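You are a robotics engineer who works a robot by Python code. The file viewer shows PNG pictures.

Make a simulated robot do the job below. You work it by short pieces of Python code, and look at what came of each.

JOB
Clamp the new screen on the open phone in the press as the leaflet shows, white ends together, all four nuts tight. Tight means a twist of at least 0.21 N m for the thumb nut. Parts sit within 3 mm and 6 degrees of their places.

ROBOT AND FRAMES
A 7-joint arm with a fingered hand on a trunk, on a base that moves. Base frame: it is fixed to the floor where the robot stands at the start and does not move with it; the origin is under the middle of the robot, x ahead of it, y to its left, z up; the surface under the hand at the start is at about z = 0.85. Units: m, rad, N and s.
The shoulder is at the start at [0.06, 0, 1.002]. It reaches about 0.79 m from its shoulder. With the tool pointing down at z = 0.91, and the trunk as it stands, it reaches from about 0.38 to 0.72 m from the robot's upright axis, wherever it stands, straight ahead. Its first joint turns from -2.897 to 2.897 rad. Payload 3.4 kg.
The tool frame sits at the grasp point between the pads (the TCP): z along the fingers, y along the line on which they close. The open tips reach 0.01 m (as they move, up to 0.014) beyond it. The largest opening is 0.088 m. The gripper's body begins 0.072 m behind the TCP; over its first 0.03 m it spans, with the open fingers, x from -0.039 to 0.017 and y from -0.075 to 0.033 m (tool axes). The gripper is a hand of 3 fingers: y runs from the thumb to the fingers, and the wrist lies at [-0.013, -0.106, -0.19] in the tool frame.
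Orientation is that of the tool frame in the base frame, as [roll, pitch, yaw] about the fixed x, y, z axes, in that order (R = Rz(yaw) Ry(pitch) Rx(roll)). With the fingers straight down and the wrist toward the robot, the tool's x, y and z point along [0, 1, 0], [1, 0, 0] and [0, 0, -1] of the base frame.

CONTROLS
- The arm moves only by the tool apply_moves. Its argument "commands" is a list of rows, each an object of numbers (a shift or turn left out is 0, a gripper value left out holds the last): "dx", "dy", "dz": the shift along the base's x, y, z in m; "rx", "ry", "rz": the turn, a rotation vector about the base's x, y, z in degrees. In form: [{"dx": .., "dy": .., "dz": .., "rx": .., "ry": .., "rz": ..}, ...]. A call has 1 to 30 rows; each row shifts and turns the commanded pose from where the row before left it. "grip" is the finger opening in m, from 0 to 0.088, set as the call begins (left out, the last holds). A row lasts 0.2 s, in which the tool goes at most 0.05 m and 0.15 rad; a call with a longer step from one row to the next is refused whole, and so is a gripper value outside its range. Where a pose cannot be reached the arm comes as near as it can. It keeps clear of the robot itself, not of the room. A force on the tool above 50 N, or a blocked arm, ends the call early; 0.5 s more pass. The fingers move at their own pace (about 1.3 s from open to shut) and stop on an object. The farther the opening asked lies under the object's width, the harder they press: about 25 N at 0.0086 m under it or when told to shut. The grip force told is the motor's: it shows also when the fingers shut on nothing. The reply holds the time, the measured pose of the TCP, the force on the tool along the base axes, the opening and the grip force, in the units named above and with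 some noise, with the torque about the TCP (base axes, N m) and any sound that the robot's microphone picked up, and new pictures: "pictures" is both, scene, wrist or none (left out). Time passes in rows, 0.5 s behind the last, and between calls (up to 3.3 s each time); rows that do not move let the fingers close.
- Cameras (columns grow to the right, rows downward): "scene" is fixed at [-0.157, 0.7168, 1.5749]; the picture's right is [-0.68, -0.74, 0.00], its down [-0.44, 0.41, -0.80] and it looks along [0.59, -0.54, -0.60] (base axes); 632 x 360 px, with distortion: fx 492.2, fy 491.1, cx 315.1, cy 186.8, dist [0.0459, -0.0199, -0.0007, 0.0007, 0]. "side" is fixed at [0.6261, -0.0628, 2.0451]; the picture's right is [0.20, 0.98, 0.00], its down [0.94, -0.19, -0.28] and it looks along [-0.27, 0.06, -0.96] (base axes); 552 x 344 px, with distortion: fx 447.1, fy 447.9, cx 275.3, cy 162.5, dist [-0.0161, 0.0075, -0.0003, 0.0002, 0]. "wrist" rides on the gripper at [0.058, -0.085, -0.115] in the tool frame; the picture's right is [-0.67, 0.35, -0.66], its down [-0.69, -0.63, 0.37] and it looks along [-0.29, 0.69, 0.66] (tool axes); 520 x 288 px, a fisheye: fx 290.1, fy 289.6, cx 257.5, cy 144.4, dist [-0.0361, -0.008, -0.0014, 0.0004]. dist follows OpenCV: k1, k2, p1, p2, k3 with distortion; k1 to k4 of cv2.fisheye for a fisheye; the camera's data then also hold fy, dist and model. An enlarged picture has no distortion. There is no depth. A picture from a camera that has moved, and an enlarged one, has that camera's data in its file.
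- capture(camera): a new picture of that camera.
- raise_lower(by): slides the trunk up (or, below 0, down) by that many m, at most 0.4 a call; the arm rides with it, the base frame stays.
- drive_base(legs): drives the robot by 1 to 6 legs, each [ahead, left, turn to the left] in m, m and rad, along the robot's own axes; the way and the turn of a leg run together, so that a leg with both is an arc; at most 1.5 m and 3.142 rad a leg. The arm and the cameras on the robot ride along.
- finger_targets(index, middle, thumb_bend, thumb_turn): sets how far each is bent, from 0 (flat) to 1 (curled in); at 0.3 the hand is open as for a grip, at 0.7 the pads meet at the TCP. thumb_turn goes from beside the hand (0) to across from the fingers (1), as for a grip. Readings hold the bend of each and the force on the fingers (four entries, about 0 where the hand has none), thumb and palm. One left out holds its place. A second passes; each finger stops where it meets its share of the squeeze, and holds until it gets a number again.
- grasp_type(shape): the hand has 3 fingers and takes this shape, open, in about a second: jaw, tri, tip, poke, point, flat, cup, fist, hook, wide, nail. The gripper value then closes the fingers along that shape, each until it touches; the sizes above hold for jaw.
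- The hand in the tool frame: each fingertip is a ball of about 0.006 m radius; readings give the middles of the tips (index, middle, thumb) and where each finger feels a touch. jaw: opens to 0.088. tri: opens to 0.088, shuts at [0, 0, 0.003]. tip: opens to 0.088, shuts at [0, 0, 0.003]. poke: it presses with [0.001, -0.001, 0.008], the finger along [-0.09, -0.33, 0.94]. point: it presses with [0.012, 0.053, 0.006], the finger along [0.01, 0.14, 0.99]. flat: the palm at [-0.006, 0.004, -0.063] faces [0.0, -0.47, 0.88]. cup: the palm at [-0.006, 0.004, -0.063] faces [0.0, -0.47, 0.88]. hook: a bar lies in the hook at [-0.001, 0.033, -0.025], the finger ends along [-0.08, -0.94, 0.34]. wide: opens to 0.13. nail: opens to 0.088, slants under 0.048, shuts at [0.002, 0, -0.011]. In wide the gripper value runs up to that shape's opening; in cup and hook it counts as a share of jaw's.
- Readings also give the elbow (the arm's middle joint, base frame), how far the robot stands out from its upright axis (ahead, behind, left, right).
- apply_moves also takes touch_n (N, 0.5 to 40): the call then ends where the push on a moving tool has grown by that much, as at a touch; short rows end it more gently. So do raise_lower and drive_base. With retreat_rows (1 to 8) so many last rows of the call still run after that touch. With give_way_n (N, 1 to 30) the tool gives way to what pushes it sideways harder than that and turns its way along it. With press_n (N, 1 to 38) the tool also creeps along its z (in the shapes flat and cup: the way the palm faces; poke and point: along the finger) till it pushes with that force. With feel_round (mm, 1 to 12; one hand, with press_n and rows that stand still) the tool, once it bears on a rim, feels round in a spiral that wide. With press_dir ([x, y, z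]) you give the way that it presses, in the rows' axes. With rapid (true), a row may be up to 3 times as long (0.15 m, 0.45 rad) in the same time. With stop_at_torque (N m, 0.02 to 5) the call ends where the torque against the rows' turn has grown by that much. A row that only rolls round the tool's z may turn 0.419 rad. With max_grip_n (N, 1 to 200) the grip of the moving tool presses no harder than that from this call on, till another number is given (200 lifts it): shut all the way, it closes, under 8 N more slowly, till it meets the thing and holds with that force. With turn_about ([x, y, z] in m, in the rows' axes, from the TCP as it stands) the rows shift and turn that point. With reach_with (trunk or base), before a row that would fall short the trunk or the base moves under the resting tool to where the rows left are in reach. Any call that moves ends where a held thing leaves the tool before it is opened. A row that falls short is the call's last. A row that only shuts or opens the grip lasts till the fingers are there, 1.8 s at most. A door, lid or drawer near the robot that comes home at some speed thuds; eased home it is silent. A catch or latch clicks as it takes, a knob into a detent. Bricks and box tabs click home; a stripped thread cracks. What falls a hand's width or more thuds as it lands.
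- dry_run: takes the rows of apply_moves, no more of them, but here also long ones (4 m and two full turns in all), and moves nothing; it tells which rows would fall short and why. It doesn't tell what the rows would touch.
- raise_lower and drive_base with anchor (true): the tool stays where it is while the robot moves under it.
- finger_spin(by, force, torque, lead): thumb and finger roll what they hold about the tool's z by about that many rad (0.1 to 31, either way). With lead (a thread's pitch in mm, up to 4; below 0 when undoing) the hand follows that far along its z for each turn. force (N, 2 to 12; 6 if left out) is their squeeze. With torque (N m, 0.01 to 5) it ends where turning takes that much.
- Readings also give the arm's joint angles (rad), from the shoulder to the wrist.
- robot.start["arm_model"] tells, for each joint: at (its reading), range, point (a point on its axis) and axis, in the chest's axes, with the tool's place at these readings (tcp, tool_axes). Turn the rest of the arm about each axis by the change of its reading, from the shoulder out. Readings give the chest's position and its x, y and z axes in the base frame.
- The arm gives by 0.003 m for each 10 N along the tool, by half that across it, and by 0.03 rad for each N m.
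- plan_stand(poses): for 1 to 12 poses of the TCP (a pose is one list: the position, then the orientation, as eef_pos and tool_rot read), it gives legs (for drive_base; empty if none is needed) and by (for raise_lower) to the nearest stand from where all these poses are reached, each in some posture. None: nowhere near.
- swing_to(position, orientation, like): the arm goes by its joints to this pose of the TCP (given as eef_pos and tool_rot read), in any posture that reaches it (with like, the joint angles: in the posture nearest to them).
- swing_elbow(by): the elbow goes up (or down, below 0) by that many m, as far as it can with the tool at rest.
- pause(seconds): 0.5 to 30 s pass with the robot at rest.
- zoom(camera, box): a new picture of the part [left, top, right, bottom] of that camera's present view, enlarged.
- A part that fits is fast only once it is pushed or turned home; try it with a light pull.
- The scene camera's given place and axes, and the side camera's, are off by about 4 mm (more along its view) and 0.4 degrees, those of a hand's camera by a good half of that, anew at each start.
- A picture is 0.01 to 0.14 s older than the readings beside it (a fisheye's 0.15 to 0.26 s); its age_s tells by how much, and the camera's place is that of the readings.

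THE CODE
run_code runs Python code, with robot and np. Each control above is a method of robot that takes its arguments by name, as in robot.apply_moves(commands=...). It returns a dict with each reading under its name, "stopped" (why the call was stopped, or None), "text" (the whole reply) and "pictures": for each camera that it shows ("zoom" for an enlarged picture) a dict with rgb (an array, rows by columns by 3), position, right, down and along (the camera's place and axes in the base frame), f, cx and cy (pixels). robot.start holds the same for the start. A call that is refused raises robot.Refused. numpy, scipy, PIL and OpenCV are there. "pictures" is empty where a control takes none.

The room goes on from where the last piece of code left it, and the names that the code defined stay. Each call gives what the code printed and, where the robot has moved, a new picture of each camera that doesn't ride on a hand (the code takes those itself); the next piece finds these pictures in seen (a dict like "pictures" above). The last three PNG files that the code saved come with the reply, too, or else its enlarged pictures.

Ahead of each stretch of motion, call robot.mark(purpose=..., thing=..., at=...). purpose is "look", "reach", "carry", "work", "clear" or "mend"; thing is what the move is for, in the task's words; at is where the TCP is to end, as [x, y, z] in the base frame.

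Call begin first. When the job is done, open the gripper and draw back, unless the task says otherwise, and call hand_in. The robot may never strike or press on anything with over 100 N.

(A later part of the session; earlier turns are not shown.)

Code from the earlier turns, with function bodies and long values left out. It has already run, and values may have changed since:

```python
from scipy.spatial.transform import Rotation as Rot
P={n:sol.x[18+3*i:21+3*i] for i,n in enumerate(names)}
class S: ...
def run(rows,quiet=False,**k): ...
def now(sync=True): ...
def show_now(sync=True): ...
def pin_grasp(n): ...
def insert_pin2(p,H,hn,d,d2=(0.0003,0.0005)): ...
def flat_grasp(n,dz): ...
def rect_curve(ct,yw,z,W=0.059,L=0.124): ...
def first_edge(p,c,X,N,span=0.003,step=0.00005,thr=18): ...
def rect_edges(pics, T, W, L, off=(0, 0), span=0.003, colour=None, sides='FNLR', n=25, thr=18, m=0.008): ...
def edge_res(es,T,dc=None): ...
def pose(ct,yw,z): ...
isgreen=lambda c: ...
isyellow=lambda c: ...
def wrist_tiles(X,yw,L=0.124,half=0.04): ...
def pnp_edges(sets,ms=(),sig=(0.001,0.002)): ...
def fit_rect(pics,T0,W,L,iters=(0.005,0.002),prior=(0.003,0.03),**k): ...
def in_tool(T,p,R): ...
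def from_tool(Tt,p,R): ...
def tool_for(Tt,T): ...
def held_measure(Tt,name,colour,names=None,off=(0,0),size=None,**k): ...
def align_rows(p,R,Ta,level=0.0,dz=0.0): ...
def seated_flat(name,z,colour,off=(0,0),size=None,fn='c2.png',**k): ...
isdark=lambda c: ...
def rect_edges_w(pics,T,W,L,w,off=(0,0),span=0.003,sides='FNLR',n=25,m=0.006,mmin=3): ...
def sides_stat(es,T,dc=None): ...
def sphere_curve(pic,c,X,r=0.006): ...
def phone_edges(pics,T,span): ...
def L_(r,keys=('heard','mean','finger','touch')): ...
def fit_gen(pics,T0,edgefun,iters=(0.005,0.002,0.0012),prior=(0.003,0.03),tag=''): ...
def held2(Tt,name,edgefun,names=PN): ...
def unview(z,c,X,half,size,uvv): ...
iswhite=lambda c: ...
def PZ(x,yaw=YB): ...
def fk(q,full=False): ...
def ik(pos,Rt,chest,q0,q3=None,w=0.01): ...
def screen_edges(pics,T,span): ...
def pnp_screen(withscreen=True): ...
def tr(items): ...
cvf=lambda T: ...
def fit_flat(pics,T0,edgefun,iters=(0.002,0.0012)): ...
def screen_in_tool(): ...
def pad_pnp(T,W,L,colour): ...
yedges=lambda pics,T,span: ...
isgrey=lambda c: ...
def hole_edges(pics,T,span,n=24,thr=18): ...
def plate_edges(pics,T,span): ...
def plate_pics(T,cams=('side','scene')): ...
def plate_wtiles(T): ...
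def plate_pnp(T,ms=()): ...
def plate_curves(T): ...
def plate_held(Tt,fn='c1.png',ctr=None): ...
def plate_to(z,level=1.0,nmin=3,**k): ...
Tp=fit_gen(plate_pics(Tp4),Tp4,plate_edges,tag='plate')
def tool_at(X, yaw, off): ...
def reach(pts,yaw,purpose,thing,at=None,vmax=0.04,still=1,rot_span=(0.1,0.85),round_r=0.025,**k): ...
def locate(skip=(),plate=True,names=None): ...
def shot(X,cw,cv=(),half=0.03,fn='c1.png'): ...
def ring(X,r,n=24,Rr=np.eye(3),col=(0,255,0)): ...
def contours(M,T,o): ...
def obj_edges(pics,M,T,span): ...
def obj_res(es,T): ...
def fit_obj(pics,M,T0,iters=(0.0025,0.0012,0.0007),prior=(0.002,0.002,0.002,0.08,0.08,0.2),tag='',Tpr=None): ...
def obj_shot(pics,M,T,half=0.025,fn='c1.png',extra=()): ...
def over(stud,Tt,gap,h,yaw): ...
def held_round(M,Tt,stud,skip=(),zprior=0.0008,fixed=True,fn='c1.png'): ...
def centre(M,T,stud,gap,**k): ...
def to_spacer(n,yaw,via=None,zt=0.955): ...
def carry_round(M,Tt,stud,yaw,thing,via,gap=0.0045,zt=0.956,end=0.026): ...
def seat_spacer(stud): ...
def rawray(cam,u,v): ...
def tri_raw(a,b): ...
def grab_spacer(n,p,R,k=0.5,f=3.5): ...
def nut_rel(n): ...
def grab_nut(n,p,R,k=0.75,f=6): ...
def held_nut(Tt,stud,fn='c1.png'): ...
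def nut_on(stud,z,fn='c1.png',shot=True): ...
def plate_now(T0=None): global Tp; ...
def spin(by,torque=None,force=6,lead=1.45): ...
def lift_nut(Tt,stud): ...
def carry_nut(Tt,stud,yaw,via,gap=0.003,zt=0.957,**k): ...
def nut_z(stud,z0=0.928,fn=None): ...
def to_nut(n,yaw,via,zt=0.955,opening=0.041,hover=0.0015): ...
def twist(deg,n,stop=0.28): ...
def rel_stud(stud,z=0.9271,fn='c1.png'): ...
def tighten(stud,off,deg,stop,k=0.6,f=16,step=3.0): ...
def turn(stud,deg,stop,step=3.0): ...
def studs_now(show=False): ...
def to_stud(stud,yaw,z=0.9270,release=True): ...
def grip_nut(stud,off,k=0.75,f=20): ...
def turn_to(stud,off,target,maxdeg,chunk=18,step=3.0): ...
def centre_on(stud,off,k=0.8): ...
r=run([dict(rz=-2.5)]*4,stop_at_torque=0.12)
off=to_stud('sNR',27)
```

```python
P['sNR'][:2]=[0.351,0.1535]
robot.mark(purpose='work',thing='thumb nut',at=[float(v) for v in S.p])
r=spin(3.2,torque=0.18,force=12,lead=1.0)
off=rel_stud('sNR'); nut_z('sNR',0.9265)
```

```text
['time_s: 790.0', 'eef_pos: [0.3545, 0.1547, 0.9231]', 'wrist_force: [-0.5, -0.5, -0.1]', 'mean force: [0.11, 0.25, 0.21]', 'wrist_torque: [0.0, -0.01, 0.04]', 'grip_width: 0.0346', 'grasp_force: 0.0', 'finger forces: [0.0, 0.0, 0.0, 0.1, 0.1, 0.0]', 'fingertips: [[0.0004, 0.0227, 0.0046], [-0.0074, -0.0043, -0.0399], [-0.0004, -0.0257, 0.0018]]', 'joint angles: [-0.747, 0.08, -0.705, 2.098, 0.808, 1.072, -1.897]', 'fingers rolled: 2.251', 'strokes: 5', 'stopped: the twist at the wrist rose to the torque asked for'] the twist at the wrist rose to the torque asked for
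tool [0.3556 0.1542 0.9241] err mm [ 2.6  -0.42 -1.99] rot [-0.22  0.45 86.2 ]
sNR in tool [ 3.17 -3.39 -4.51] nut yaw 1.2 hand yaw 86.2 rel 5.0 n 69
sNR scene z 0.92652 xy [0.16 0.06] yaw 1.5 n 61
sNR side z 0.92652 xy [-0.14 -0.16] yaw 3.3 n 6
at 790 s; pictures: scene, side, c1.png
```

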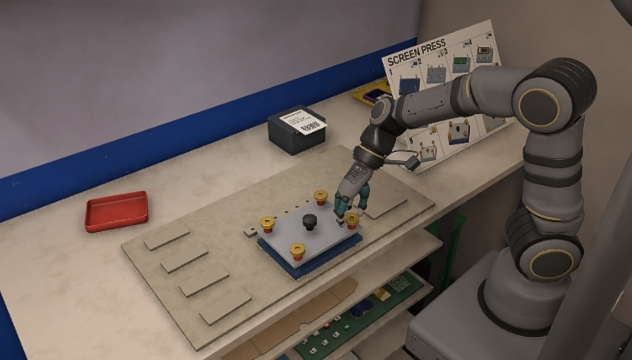

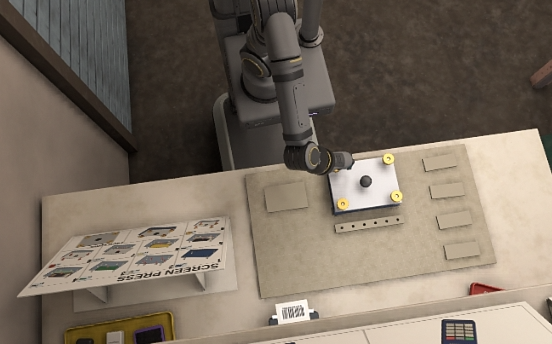

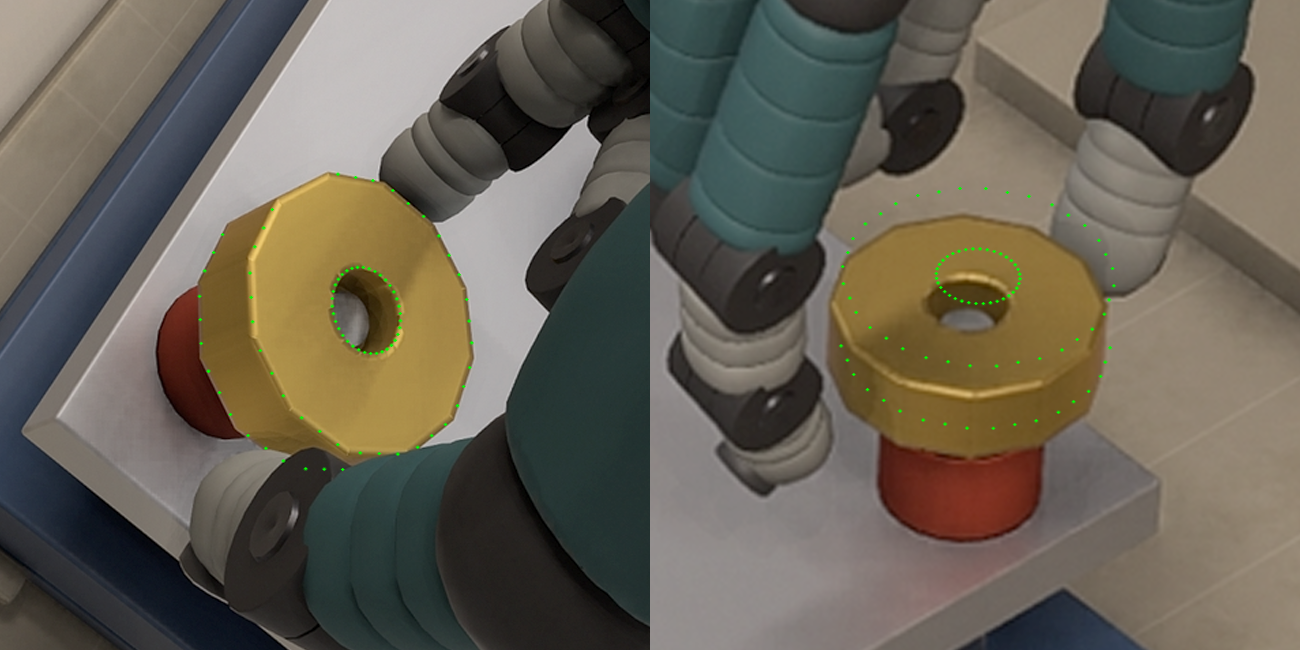

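```python
studs_now(); P['sNR'][:2]=[0.351,0.1535]
off=grip_nut('sNR',off)
off=turn_to('sNR',off,0.24,54)
```

```text
sFL [0.4589 0.2874] moved [ 0.01 -0.04] yaw 2.0 n 55
sFR [0.4509 0.1475] moved [-0.01 -0.06] yaw 0.7 n 57
sNL [0.3591 0.2933] moved [ 0.03 -0.05] yaw 25.5 n 48
sNR [0.351  0.1539] moved [-0.04  0.45] yaw 27.1 n 6
sNR in tool [ 1.45 -2.54 -3.27] nut yaw 0.6 hand yaw 86.2 rel 4.5 n 63
t 792.0 pos [0.3495, 0.1546, 0.9261] cmd [0.3523 0.1532 0.927 ] rot [-0.24  0.44 86.53] F [-0.3, 1.3, 0.1] T [0.03, 0.06, 0.03] w 0.0206 gf 19.9 stop None
['mean force: [0.24, 0.99, 0.08]', 'finger forces: [18.9, 0.0, 0.0, 0.0, 17.5, 0.1]']
sNR in tool [-1.28 -2.11 -1.26] nut yaw 1.1 hand yaw 86.4 rel 4.6 n 53
t 794.2 pos [0.3478, 0.1556, 0.9273] cmd [0.3531 0.1534 0.927 ] rot [ 0.01  0.42 68.77] F [-7.6, 4.4, 0.0] T [0.04, 0.0, 0.19] w 0.02 gf 19.5 stop None
sNR in tool [-4.23 -2.21 -1.12] nut yaw 0.9 hand yaw 68.6 rel -7.6 n 41
['finger forces: [21.6, 0.1, 0.0, 0.0, 16.0, 0.0]', 'fingertips: [[0.0015, 0.0146, 0.0025], [-0.0073, -0.0018, -0.049], [0.001, -0.0165, 0.0027]]', 'touch: [[-0.001, 0.0133, 0.0032], -, [-0.0001, -0.0135, 0.0018]]']
[-0.761, -0.099, -0.658, 2.244, 0.73, 0.808, -1.574]
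at 794 s; pictures: scene, side, c1.png
```

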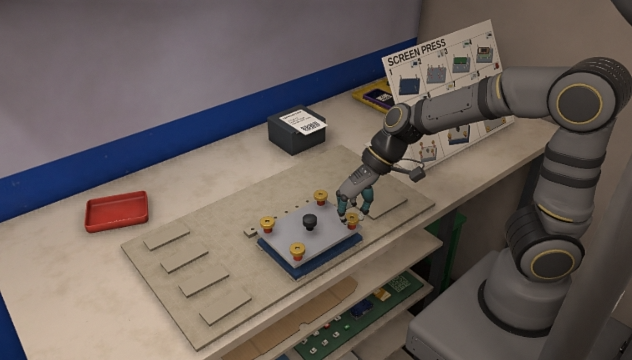

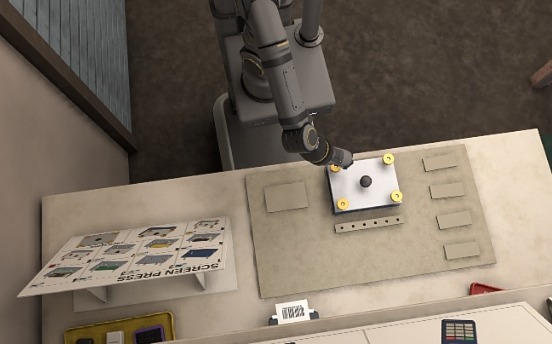

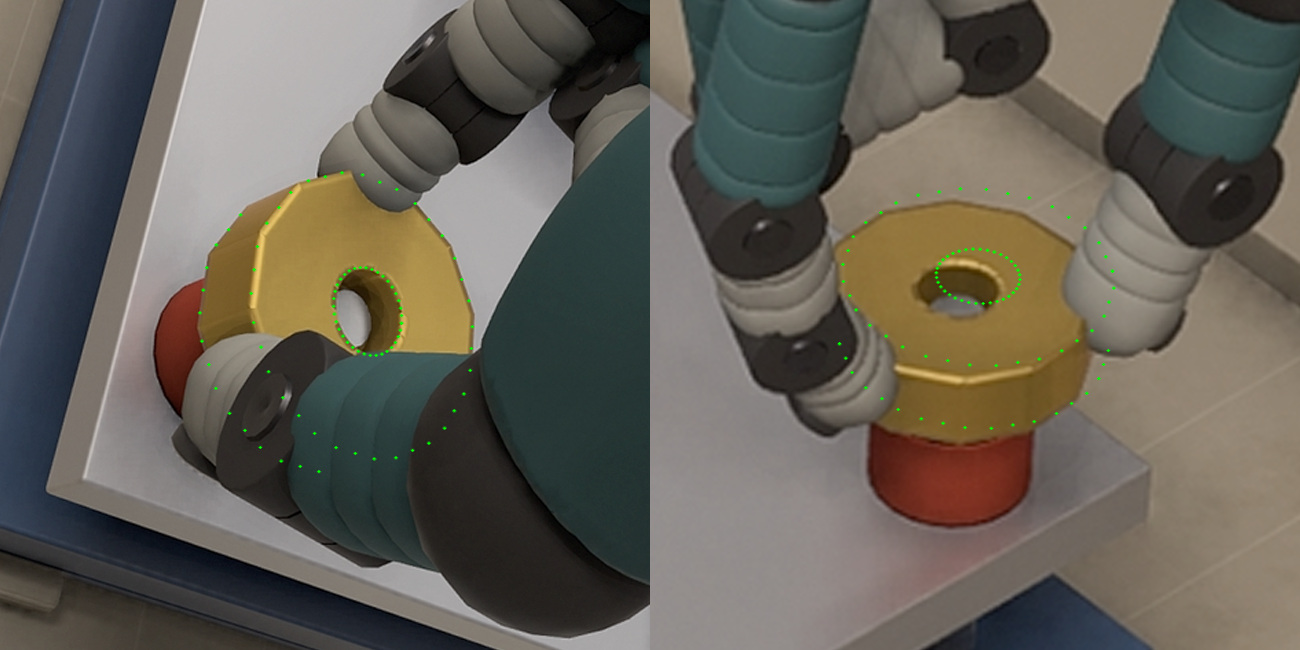

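```python
robot.mark(purpose='mend',thing='thumb nut',at=[float(v) for v in S.p])
r=robot.grasp_type(shape='jaw'); S.last=r; print(r['text']); show_now()
off=rel_stud('sNR'); studs_now()
import inspect
```

```text
time_s: 795.1
eef_pos: [0.3525, 0.1536, 0.9246]
tool_rot: [-3.134, 0.0, 2.76]
wrist_force: [-1.1, -0.3, 0.0]
wrist_torque: [-0.03, -0.01, -0.02]
grip_width: 0.0789
grasp_force: 0.0
shape: jaw
bend: [0.34, 0.37, 0.33, 0.98]
finger forces: [0.0, 0.1, 0.0, 0.0, 0.0, 0.0]
fingertips: [[0.0037, 0.043, 0.0037], [-0.0092, 0.042, 0.0041], [-0.0004, -0.0478, 0.0023]]
joint angles: [-0.759, -0.094, -0.66, 2.239, 0.733, 0.805, -1.574]
elbow: [0.0528, 0.0135, 1.2621]
trunk travel left (down, up): [-0.473, 0.117]
robot x, y, heading: [-0.0246, 0.0291, 0.006]
stands out: [0.416, 0.255, 0.272, 0.272]
chest position: [-0.0269, 0.0294, 1.0001]
chest axes: [[1.0, -0.0003, 0.0005], [0.0003, 1.0, -0.0006], [-0.0005, 0.0006, 1.0]]
tool [0.3515 0.1544 0.9257] err mm [-1.6   1.   -1.32] rot [-0.12  0.3  68.12]
sNR in tool [-0.12 -1.7  -1.  ] nut yaw 0.3 hand yaw 68.1 rel -7.8 n 68
sFL [0.459  0.2874] moved [ 0.06 -0.03] yaw 2.5 n 54
sFR [0.4509 0.1475] moved [ 0.05 -0.01] yaw 1.1 n 57
sNL [0.3591 0.2933] moved [ 0.04 -0.02] yaw 25.3 n 48
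sNR [0.351  0.1539] moved [-0.04  0.45] yaw 27.1 n 23
at 795 s; pictures: scene, side, c1.png
```

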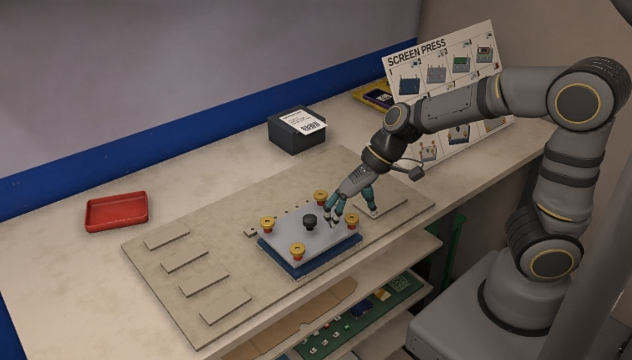

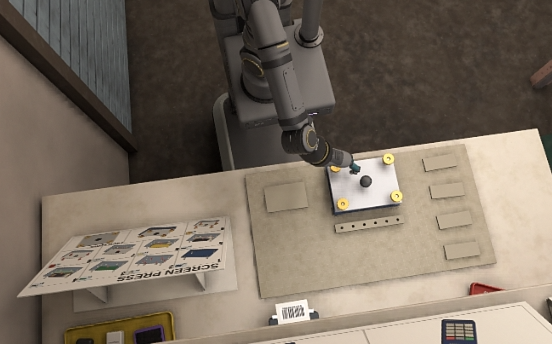

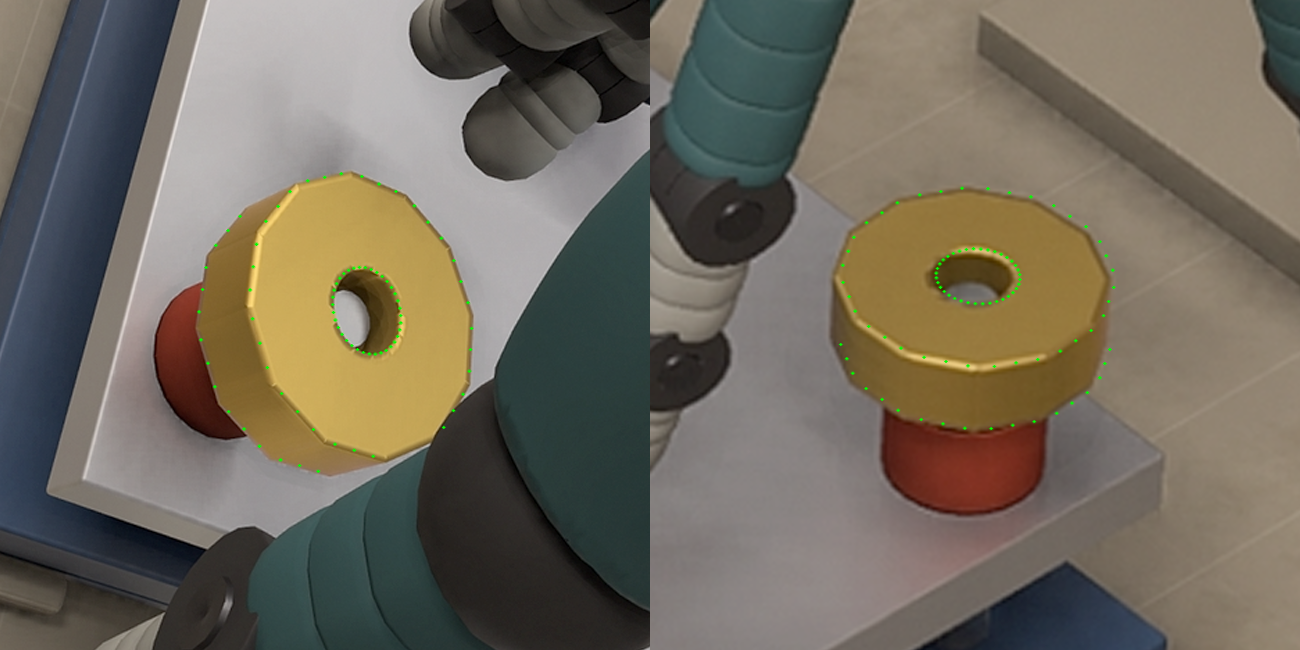

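```python
OT=np.array([-0.0014,-0.0014,-0.0018])
d=S.tR@((off-OT)*0.8)
robot.mark(purpose='work',thing='thumb nut',at=[float(v) for v in S.p+d])
r=run([dict(dx=float(d[0]),dy=float(d[1]),dz=float(d[2]))]+[dict(dx=0)]*7,grip=0.0,max_grip_n=22); L_(S.last,('mean','finger forces','fingertips','touch')); now(False)
off=rel_stud('sNR')
```

```text
t 797.4 pos [0.351, 0.1537, 0.9253] cmd [0.3505 0.1545 0.925 ] rot [-0.26  0.38 68.25] F [-0.2, 1.7, -0.3] T [0.01, -0.04, 0.02] w 0.0288 gf 0.1 stop None
['mean force: [0.07, 0.06, -0.11]', 'finger forces: [1.0, 1.1, 0.0, 0.1, 0.1, 0.0]', 'fingertips: [[0.0046, 0.0167, 0.0035], [-0.0086, 0.0181, 0.0031], [0.0, -0.0255, 0.0038]]', 'touch: [[0.0023, 0.0126, 0.0044], [-0.0082, 0.0131, 0.0034], -]']
sNR in tool [-1.64 -1.23 -1.58] nut yaw 0.5 hand yaw 68.2 rel -7.7 n 58
at 798 s; pictures: scene, side, c1.png
```

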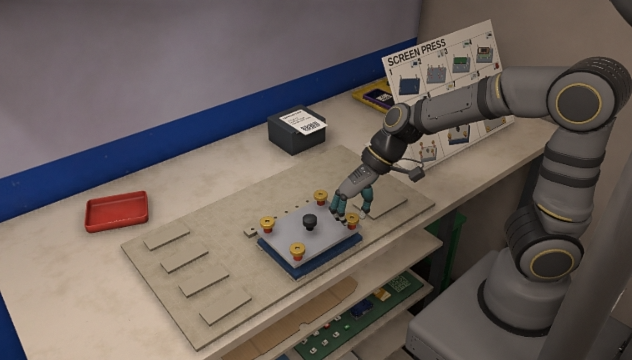

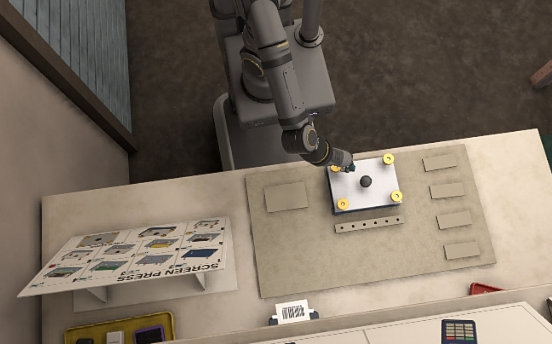

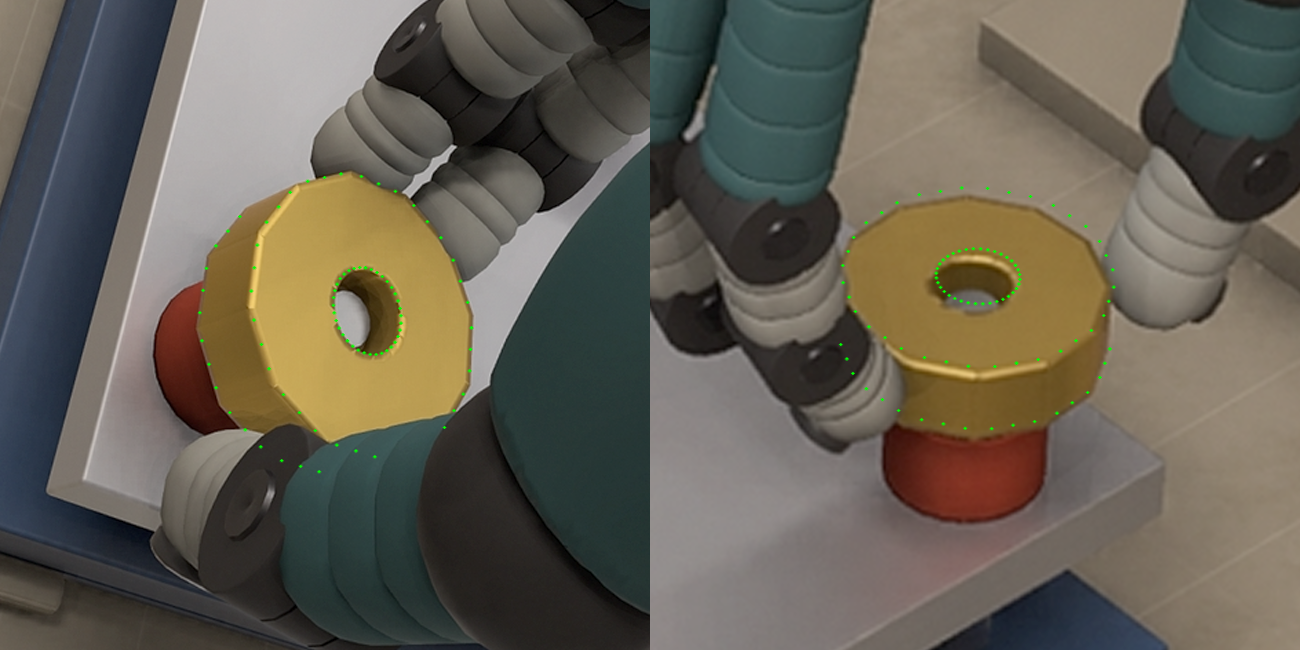

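```python
r=run([dict(dx=0)]*3,grip=0.0); L_(S.last,('mean','finger forces','fingertips','touch')); now(False)
off=rel_stud('sNR')
```

```text
t 798.9 pos [0.3498, 0.1546, 0.926] cmd [0.3505 0.1545 0.925 ] rot [-0.26  0.38 68.25] F [-1.9, 0.2, 0.3] T [0.0, -0.03, 0.04] w 0.0194 gf 21.9 stop None
['mean force: [-1.36, 0.19, 0.05]', 'finger forces: [12.0, 7.5, 0.1, 0.1, 19.1, 0.1]', 'fingertips: [[0.0035, 0.0146, 0.0027], [-0.0088, 0.0175, 0.003], [0.0005, -0.0172, 0.0026]]', 'touch: [[0.0035, 0.0126, 0.0031], [-0.0083, 0.013, 0.0031], [0.0003, -0.0126, 0.0016]]']
sNR in tool [-2.19 -1.2  -1.83] nut yaw 0.3 hand yaw 68.2 rel -7.9 n 45
at 799 s; pictures: scene, side, c1.png
```

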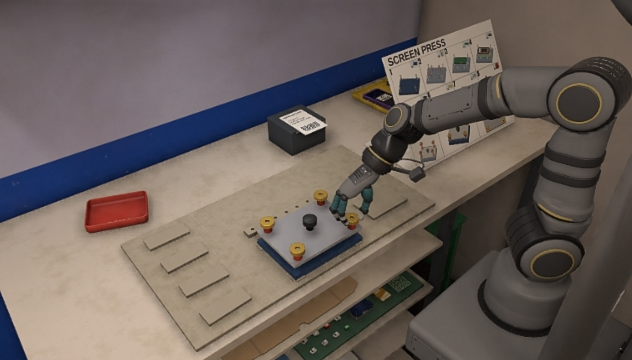

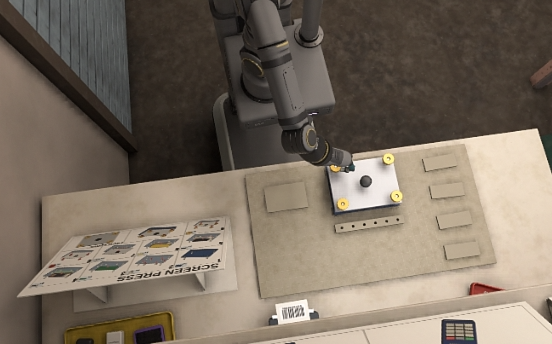

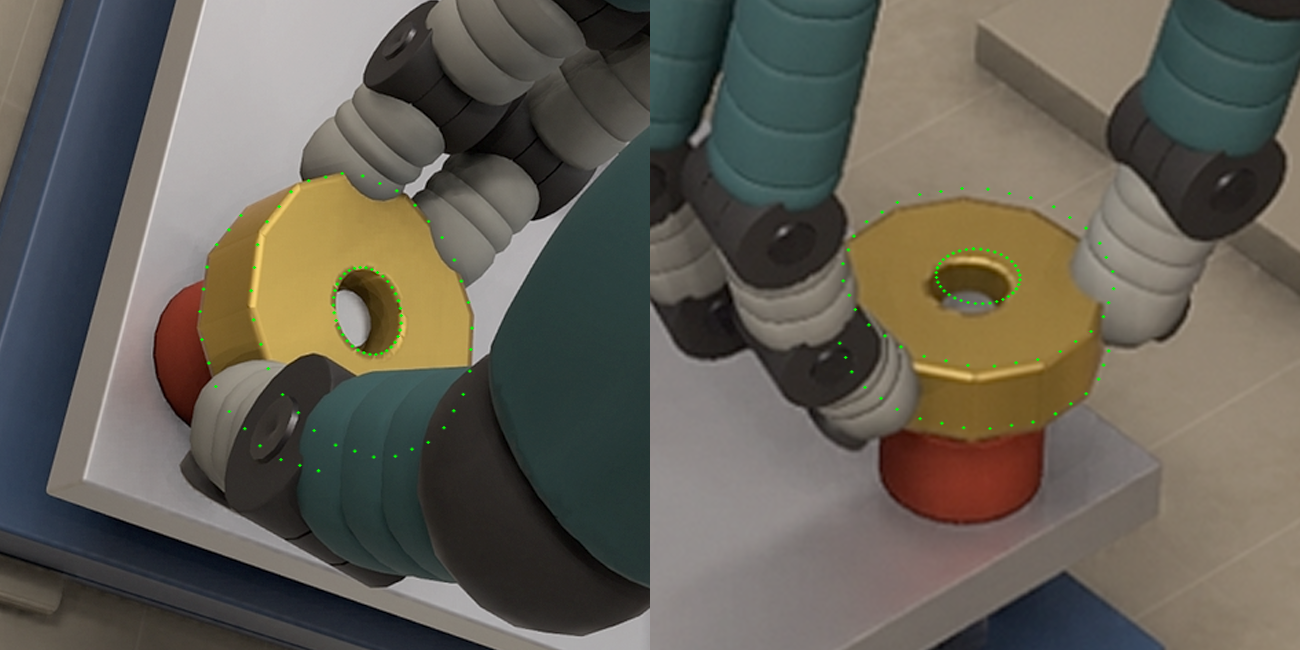

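```python
def nut_tq(r,off):
    F=np.array(r['wrist_force']); rr=S.tR@off
    return r['wrist_torque'][2]-(rr[0]*F[1]-rr[1]*F[0])
def turn3(stud,off,target,maxdeg,chunk=15,step=3.0):
    done=0; tq=max(S.last['wrist_torque'][2],0)
    while done<maxdeg:
        n=int(chunk/step); F=np.array(S.last['wrist_force'])*[1,1,0]
        c=np.clip(0.0002*F,-0.0012,0.0012)+S.tR@np.array([np.clip(0.4*(off[0]-OT[0]),-0.001,0.001),0,0])
        rr=(S.tR@off)*[1,1,0]; c=c+rr-Rot.from_rotvec([0,0,-chunk],degrees=True).apply(rr)
        d=c/n
        rows=[dict(rz=-step,dx=float(d[0]),dy=float(d[1]))]*n
        t=robot.dry_run(commands=rows)['text']
        if 'every row' not in t: print(t); break
        r=run(rows,stop_at_torque=float(max(target+0.06-tq,0.08))); done+=chunk
        now(r['stopped'] is not None); off=rel_stud(stud); tq=nut_tq(r,off); print('   nut torque %.3f'%tq, r['finger forces'] if 'finger forces' in r else '')
        if tq>=target or r['stopped'] or abs(off[0]-OT[0])>0.003 or np.linalg.norm(r['wrist_force'])>7.5: break
    L_(S.last); print(S.last['joint angles'])
    return off
off=turn3('sNR',off,0.26,45)
```

```text
t 800.4 pos [0.3484, 0.1555, 0.9262] cmd [0.3509 0.1548 0.925 ] rot [-0.02  0.43 54.04] F [-5.2, 1.9, 0.6] T [0.03, -0.02, 0.2] w 0.0185 gf 22.1 stop None
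sNR in tool [-3.53 -1.15 -1.56] nut yaw 30.0 hand yaw 53.8 rel 6.1 n 40
   nut torque 0.211 [10.6, 10.0, 0.0, 0.0, 21.2, 0.0]
t 801.6 pos [0.3486, 0.1577, 0.9256] cmd [0.3514 0.1551 0.925 ] rot [ 0.11  0.47 47.63] F [-5.0, 8.3, -0.1] T [0.02, 0.01, 0.11] w 0.0182 gf 22.2 stop stopped in row 4: the torque grew by the amount asked; the commanded pose is now the measured one
sNR in tool [-5.7  -0.71 -1.67] nut yaw 2.1 hand yaw 47.7 rel 14.4 n 41
   nut torque 0.101 [8.9, 8.2, 0.0, 0.0, 13.0, 0.1]
['finger forces: [8.9, 8.2, 0.0, 0.0, 13.0, 0.1]', 'fingertips: [[0.0045, 0.0104, 0.0023], [-0.0088, 0.0175, 0.003], [0.0067, -0.0105, 0.0008]]', 'touch: [[0.002, 0.0091, 0.002], [-0.0096, 0.0138, 0.002], [0.0055, -0.0079, 0.0002]]']
[-0.689, -0.232, -0.489, 2.372, 0.555, 0.52, -1.07]
at 802 s; pictures: scene, side, c1.png
```

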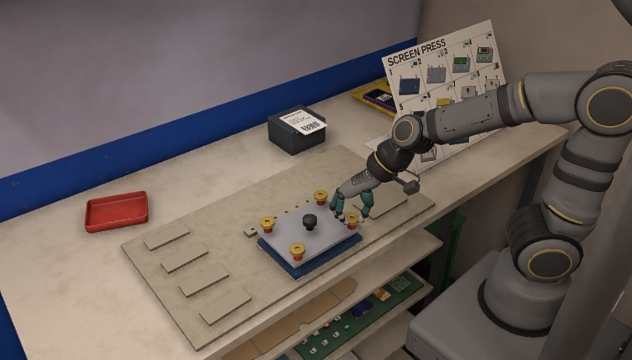

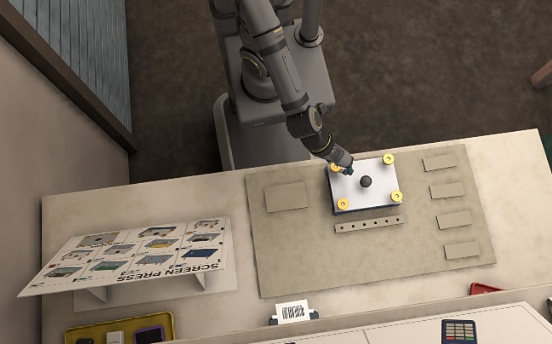

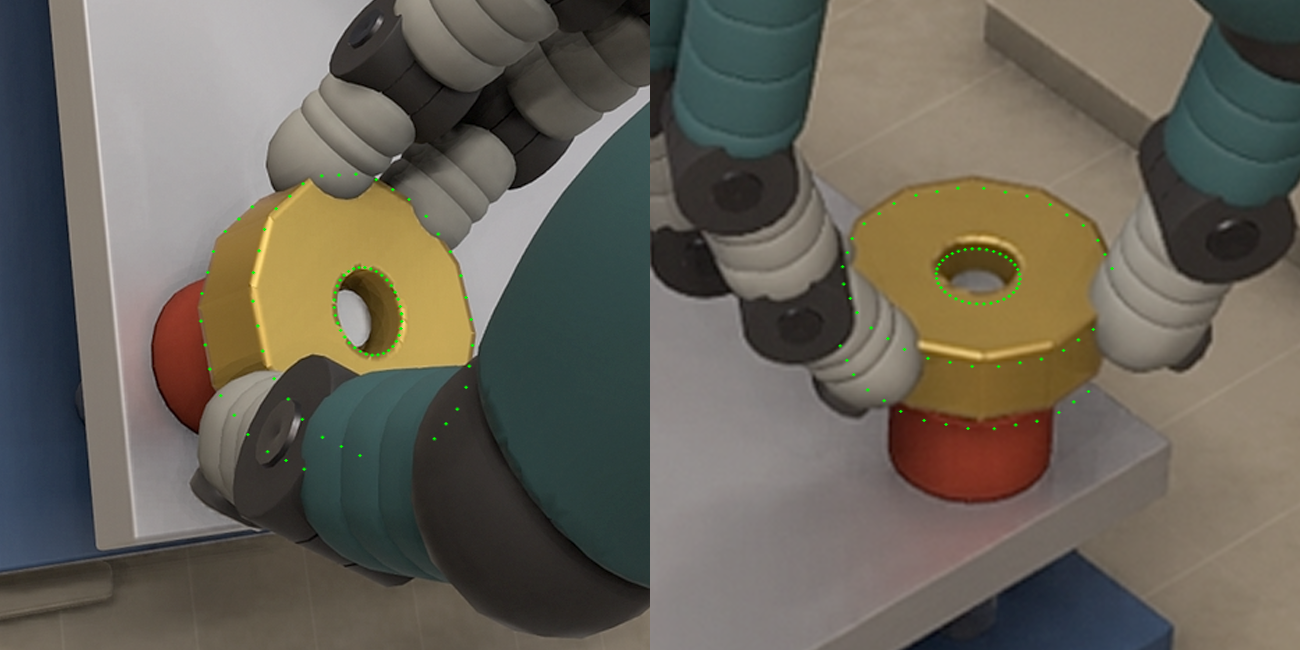

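```python
robot.mark(purpose='clear',thing='thumb nut',at=[float(v) for v in S.p])
run([dict(dx=0)]*3,grip=0.042); show_now()
off=rel_stud('sNR'); studs_now(); nut_z('sNR',0.9265)
```

```text
t 803.9 pos [0.3474, 0.1574, 0.9245] cmd [0.3465 0.1589 0.9249] rot [ 0.06  0.45 47.57] F [-0.5, -1.5, 0.1] T [0.0, 0.02, 0.01] w 0.0425 gf 0.1 stop None
tool [0.3479 0.1568 0.9241] err mm [ 1.39 -2.14 -0.76] rot [ 0.04  0.39 47.5 ]
sNR in tool [-5.48 -3.65 -2.92] nut yaw 28.5 hand yaw 47.5 rel 11.0 n 12
sFL [0.4581 0.2844] moved [-0.84 -3.02] yaw 3.0 n 57
sFR [0.4508 0.1479] moved [-0.16  0.34] yaw 1.1 n 11
sNL [0.3595 0.2937] moved [0.33 0.42] yaw 25.3 n 13
sNR [0.351  0.1539] moved [0. 0.] yaw 27.1 n 28
sNR scene z 0.93107 xy [-3.51  0.05] yaw 25.6 n 58
sNR side z 0.93107 xy [ 0.56 -0.39] yaw 1.8 n 3
at 804 s; pictures: scene, side, c1.png
```

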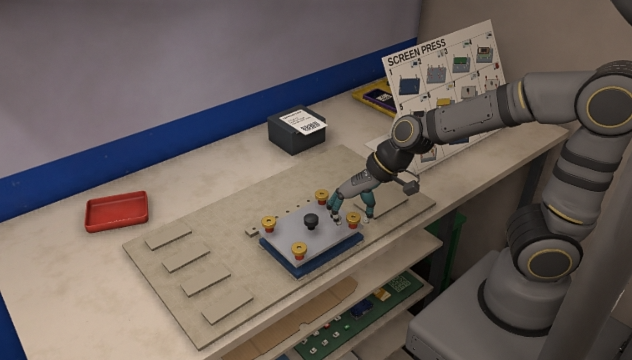

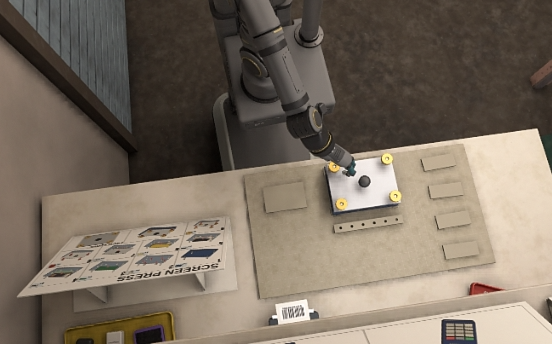

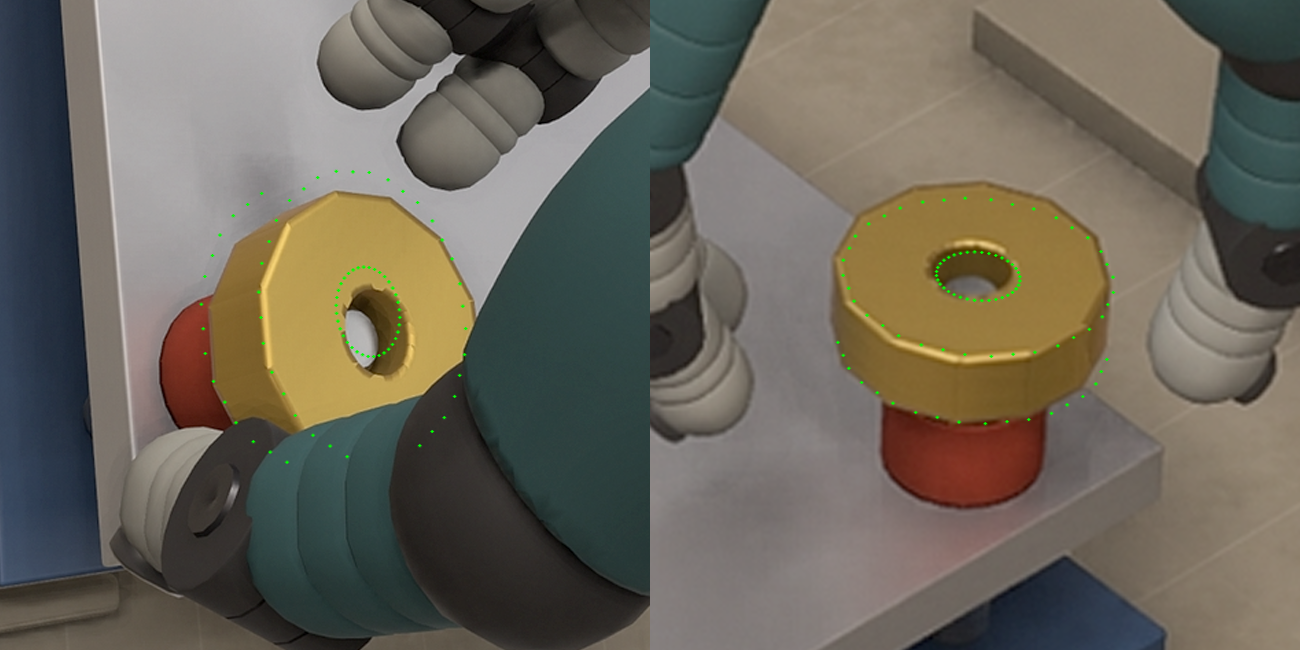

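```python
plate_now(); print(Tp[1], np.degrees(np.arctan2(Tp[0][1,0],Tp[0][0,0])))
studs_now()
for s in P:
    if s[0]=='s': print(s,P[s])
off=rel_stud('sNR',0.9265); nut_z('sNR',0.9265)
```

```text
plate fit [0.4051 0.2173 0.901 ] rpy [ 0.04 -0.11 -3.39] {'F': (72, 89), 'N': (60, 65), 'L': (70, 78), 'R': (42, 42)}
plate top at studs {'tFL': np.float64(0.9011), 'tFR': np.float64(0.901), 'tNL': np.float64(0.9009), 'tNR': np.float64(0.9009)}
[0.4051 0.2173 0.901 ] -3.393422021498047
sFL [0.4582 0.2842] moved [ 0.08 -0.22] yaw 2.5 n 54
sFR [0.4504 0.1444] moved [-0.33 -3.51] yaw 3.5 n 53
sNL [0.3583 0.2899] moved [-1.16 -3.81] yaw 25.7 n 55
sNR [0.3506 0.15  ] moved [-0.37 -3.9 ] yaw 18.1 n 43
sFL [0.4582 0.2842 0.9235]
sFR [0.4504 0.1444 0.9235]
sNL [0.3583 0.2899 0.9235]
sNR [0.3506 0.15   0.9235]
sNR in tool [-7.73 -4.21 -2.21] nut yaw 23.8 hand yaw 47.5 rel 6.3 n 43
sNR scene z 0.92668 xy [0.2  0.07] yaw 23.5 n 63
sNR side z 0.92668 xy [0.21 0.12] yaw 23.7 n 39
at 804 s; pictures: c1.png
```

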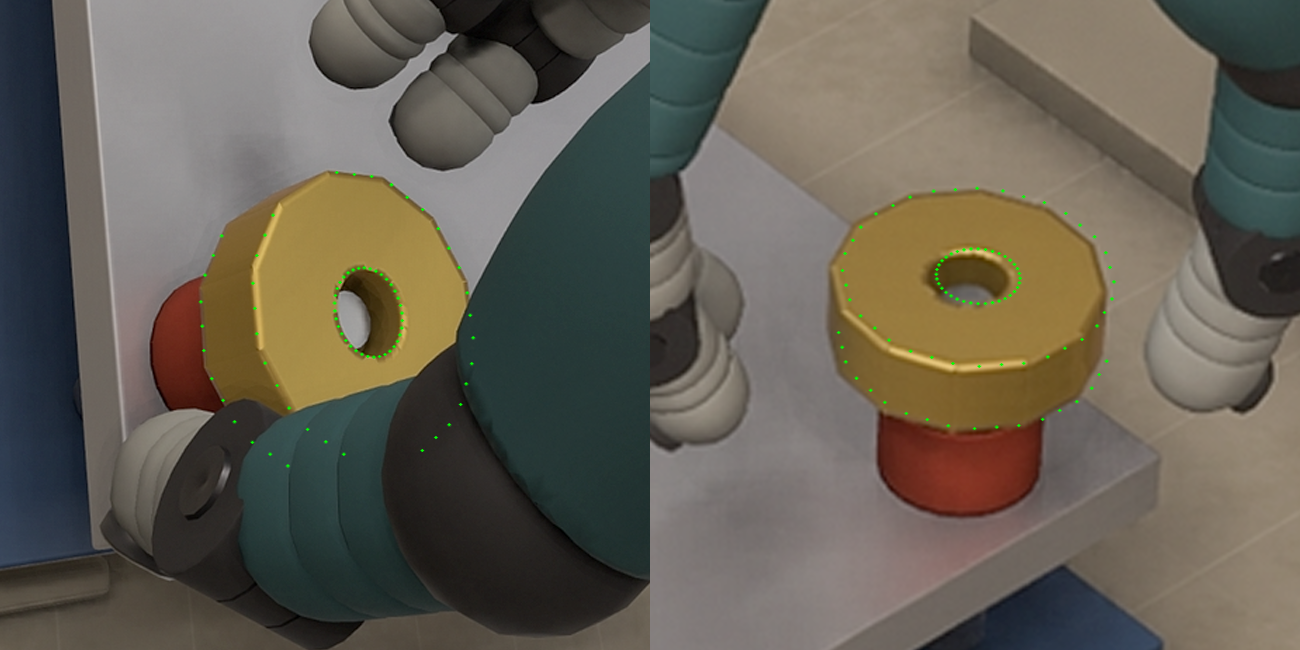

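```python
OT=np.array([-0.0001,-0.0018,-0.0016])
robot.mark(purpose='clear',thing='thumb nut',at=[float(S.p[0]),float(S.p[1]),0.955])
r=robot.grasp_type(shape='tip'); S.last=r; now()
stud='sFL'; yaw=2.0
X=np.array([P[stud][0]+0.00015,P[stud][1]+0.00005,0.927]); tg=tool_at(X,yaw,OT+[0,0,0.0010])
reach([[S.p[0],S.p[1],0.957],[tg[0],tg[1],0.957],tg],yaw,'reach','thumb nut',round_r=0.02,rot_span=(0.15,0.85),vmax=0.035,grip=0.042,max_grip_n=25)
print(S.last['joint angles']); off=rel_stud(stud); nut_z(stud,0.927)
print(robot.dry_run(commands=[dict(rz=8)]*12)['text'])
```

```text
t 808.2 pos [0.4623, 0.2833, 0.9272] cmd [0.4602 0.2844 0.9264] rot [-0.18  0.32  1.9 ] F [0.4, 0.5, -0.1] T [0.01, 0.01, 0.02] w 0.0406 gf 0.0 stop None
tool [0.4619 0.2842 0.9272] err mm [ 1.78 -0.15  0.77] rot [-0.01  0.23  1.7 ]
[-0.668, 0.314, -0.037, 1.759, -0.611, 0.609, 1.028]
sFL in tool [ 0.14 -3.12  2.08] nut yaw 2.5 hand yaw 1.7 rel 0.8 n 55
sFL scene z 0.92703 xy [0.16 0.19] yaw 2.0 n 53
sFL side z 0.92703 xy [0.55 0.75] yaw 1.6 n 12
every row is in reach
fingertips at the last pose, as now bent (base frame): [[0.458, 0.31, 0.923], [0.47, 0.282, 0.967], [0.466, 0.256, 0.925]]
at 808 s; pictures: scene, side, c1.png
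```

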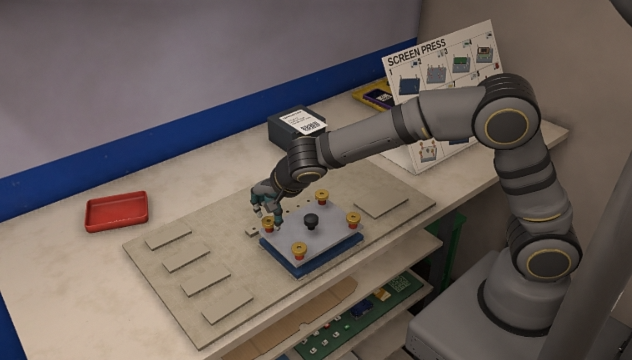

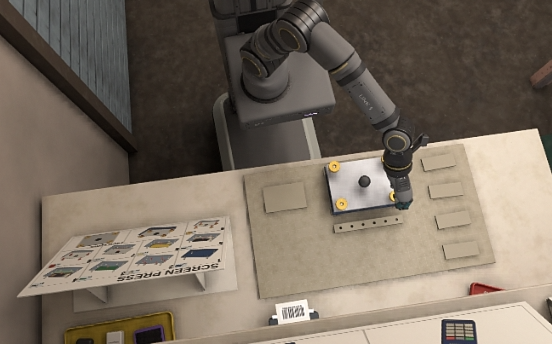

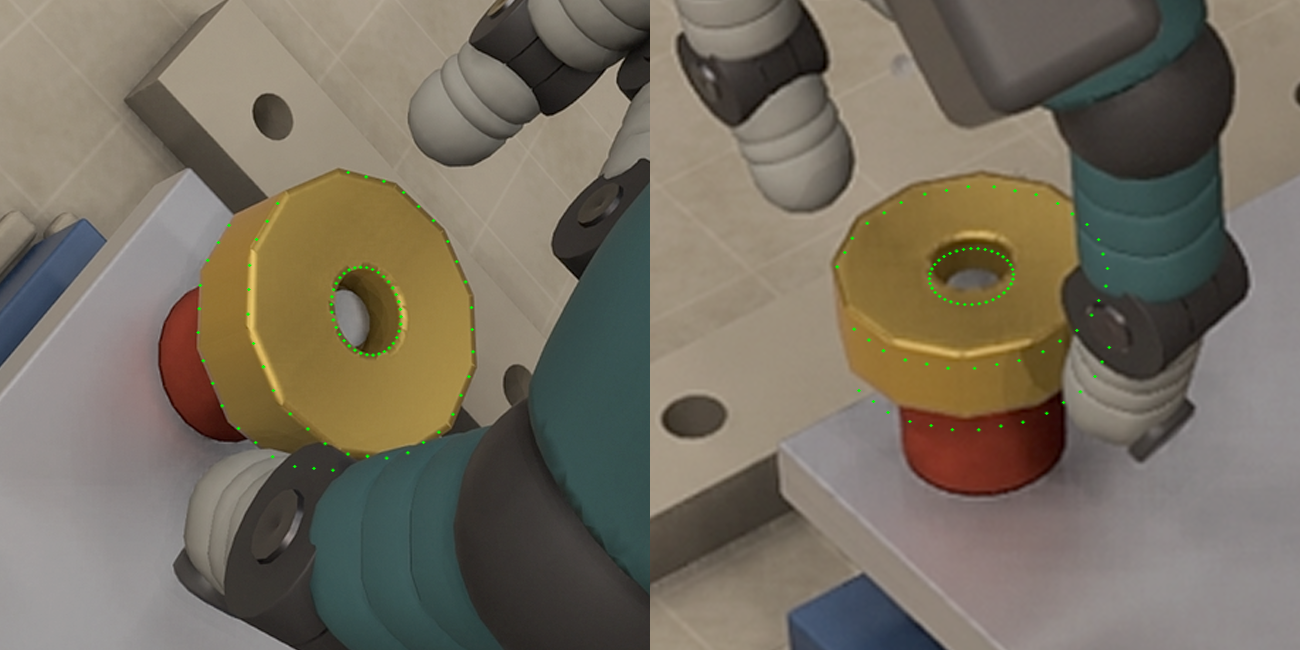

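```python
off=centre_on('sFL',off)
if np.abs((off-OT)[:2]).max()<0.0015 and abs(off[2]-OT[2])<0.002:
    r=spin(3.2,torque=0.25,force=12,lead=1.0)
    off=rel_stud('sFL'); nut_z('sFL',0.9265); studs_now()
```

```text
sFL in tool [ 0.62 -2.55 -2.01] nut yaw 2.3 hand yaw 1.7 rel 0.6 n 54
['time_s: 835.0', 'eef_pos: [0.4599, 0.2829, 0.9239]', 'wrist_force: [-0.1, 0.3, 0.1]', 'wrist_torque: [0.05, 0.0, 0.02]', 'grip_width: 0.0436', 'grasp_force: 0.0', 'finger forces: [0.0, 0.0, 0.0, 0.0, 0.0, 0.0]', 'fingertips: [[0.0007, 0.0277, 0.0027], [-0.0067, -0.0026, -0.0397], [0.0007, -0.0286, 0.0013]]', 'joint angles: [-0.684, 0.314, -0.051, 1.777, -0.641, 0.59, 1.068]', 'fingers rolled: 2.897', 'strokes: 6', 'stopped: the twist at the wrist rose to the torque asked for'] the twist at the wrist rose to the torque asked for
tool [0.4612 0.2835 0.923 ] err mm [ 2.12 -1.06 -0.48] rot [ 0.12 -0.46  1.49]
sFL in tool [ 0.69 -2.55 -3.45] nut yaw 6.3 hand yaw 1.5 rel 4.8 n 56
sFL scene z 0.92669 xy [0.16 0.13] yaw 4.9 n 55
sFL side z 0.92669 xy [0.43 0.71] yaw 3.5 n 12
sFL [0.4586 0.2844] moved [0.34 0.22] yaw 2.5 n 12
sFR [0.4505 0.1443] moved [ 0.01 -0.03] yaw 2.2 n 57
sNL [0.3587 0.2903] moved [0.43 0.44] yaw 25.7 n 4
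sNR [0.3505 0.15  ] moved [-0.08 -0.01] yaw 23.4 n 51
at 835 s; pictures: scene, side, c1.png
```

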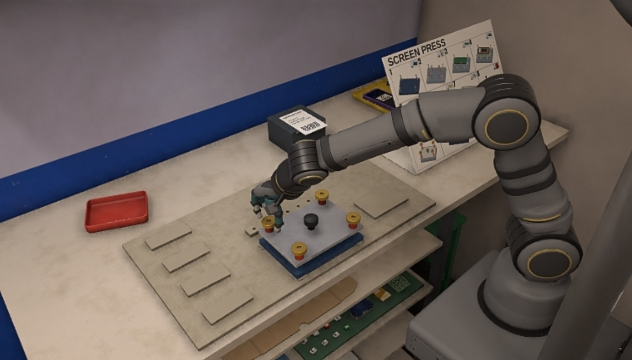

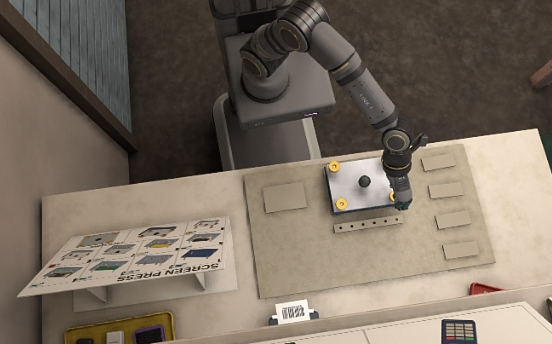

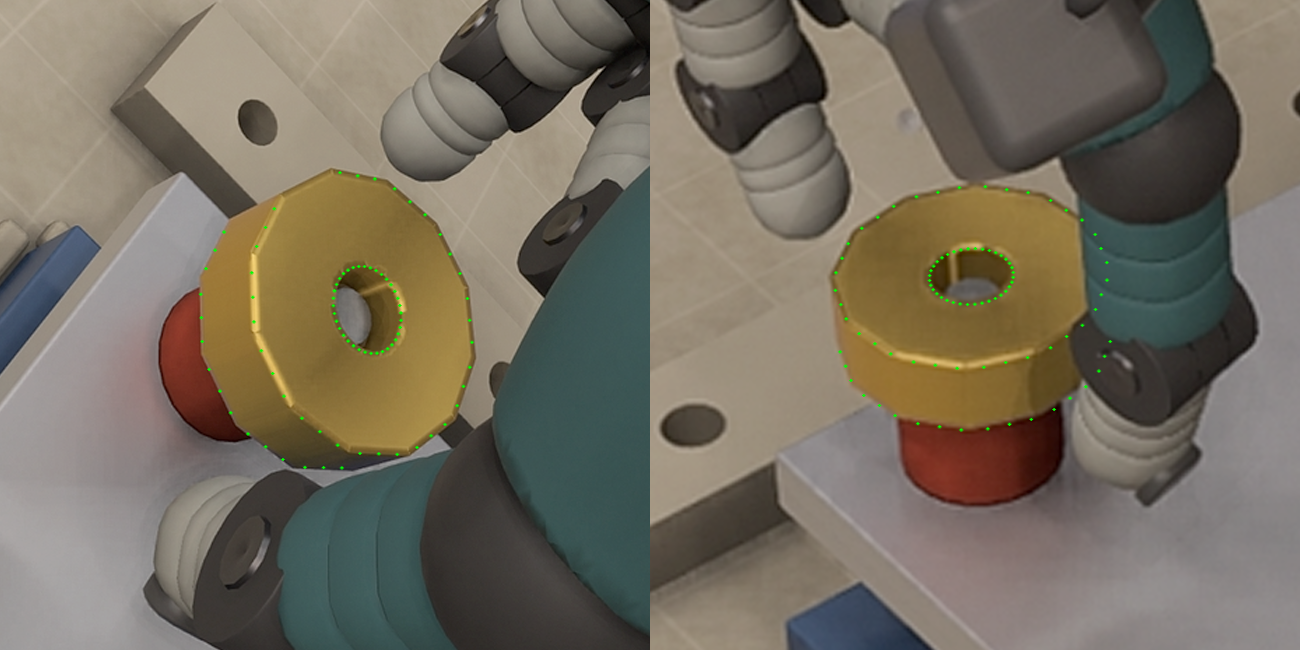

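```python
P['sFL'][:2]=[0.4582,0.2842]; P['sNL'][:2]=[0.3583,0.2899]
def hop(stud,yaw,z=0.9267,dz=0.0):
    X=np.array([P[stud][0]+0.00015,P[stud][1]+0.00005,z]); tg=tool_at(X,yaw,OT+[0,0,dz])
    reach([[S.p[0],S.p[1],0.957],[tg[0],tg[1],0.957],tg],yaw,'reach','thumb nut',round_r=0.02,rot_span=(0.15,0.85),vmax=0.035,grip=0.042)
    print(S.last['joint angles'])
    return rel_stud(stud,z)
off=hop('sNL',-4.5); nut_z('sNL',0.9267)
print(robot.dry_run(commands=[dict(rz=8)]*10)['text']); print(robot.dry_run(commands=[dict(rz=-8)]*8)['text'])
```

```text
t 836.9 pos [0.36, 0.2907, 0.9253] cmd [0.3603 0.2899 0.9251] rot [-0.05  0.27 -4.29] F [0.0, 0.2, 0.3] T [-0.02, 0.03, 0.0] w 0.0426 gf 0.3 stop None
tool [0.3601 0.2919 0.926 ] err mm [-0.11  2.01  0.87] rot [-0.12  0.25 -4.41]
[-0.836, 0.096, 0.028, 2.047, -0.787, 0.752, 1.463]
sNL in tool [-0.71 -1.01 -0.03] nut yaw 26.4 hand yaw -4.4 rel 0.8 n 59
sNL scene z 0.92657 xy [0.16 0.06] yaw 23.7 n 27
sNL side z 0.92657 xy [0.24 0.81] yaw 25.4 n 14
every row is in reach
fingertips at the last pose, as now bent (base frame): [[0.366, 0.317, 0.922], [0.366, 0.287, 0.966], [0.353, 0.264, 0.924]]
every row is in reach
fingertips at the last pose, as now bent (base frame): [[0.37, 0.266, 0.922], [0.352, 0.291, 0.966], [0.349, 0.317, 0.924]]
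at 837 s; pictures: scene, side, c1.png
```

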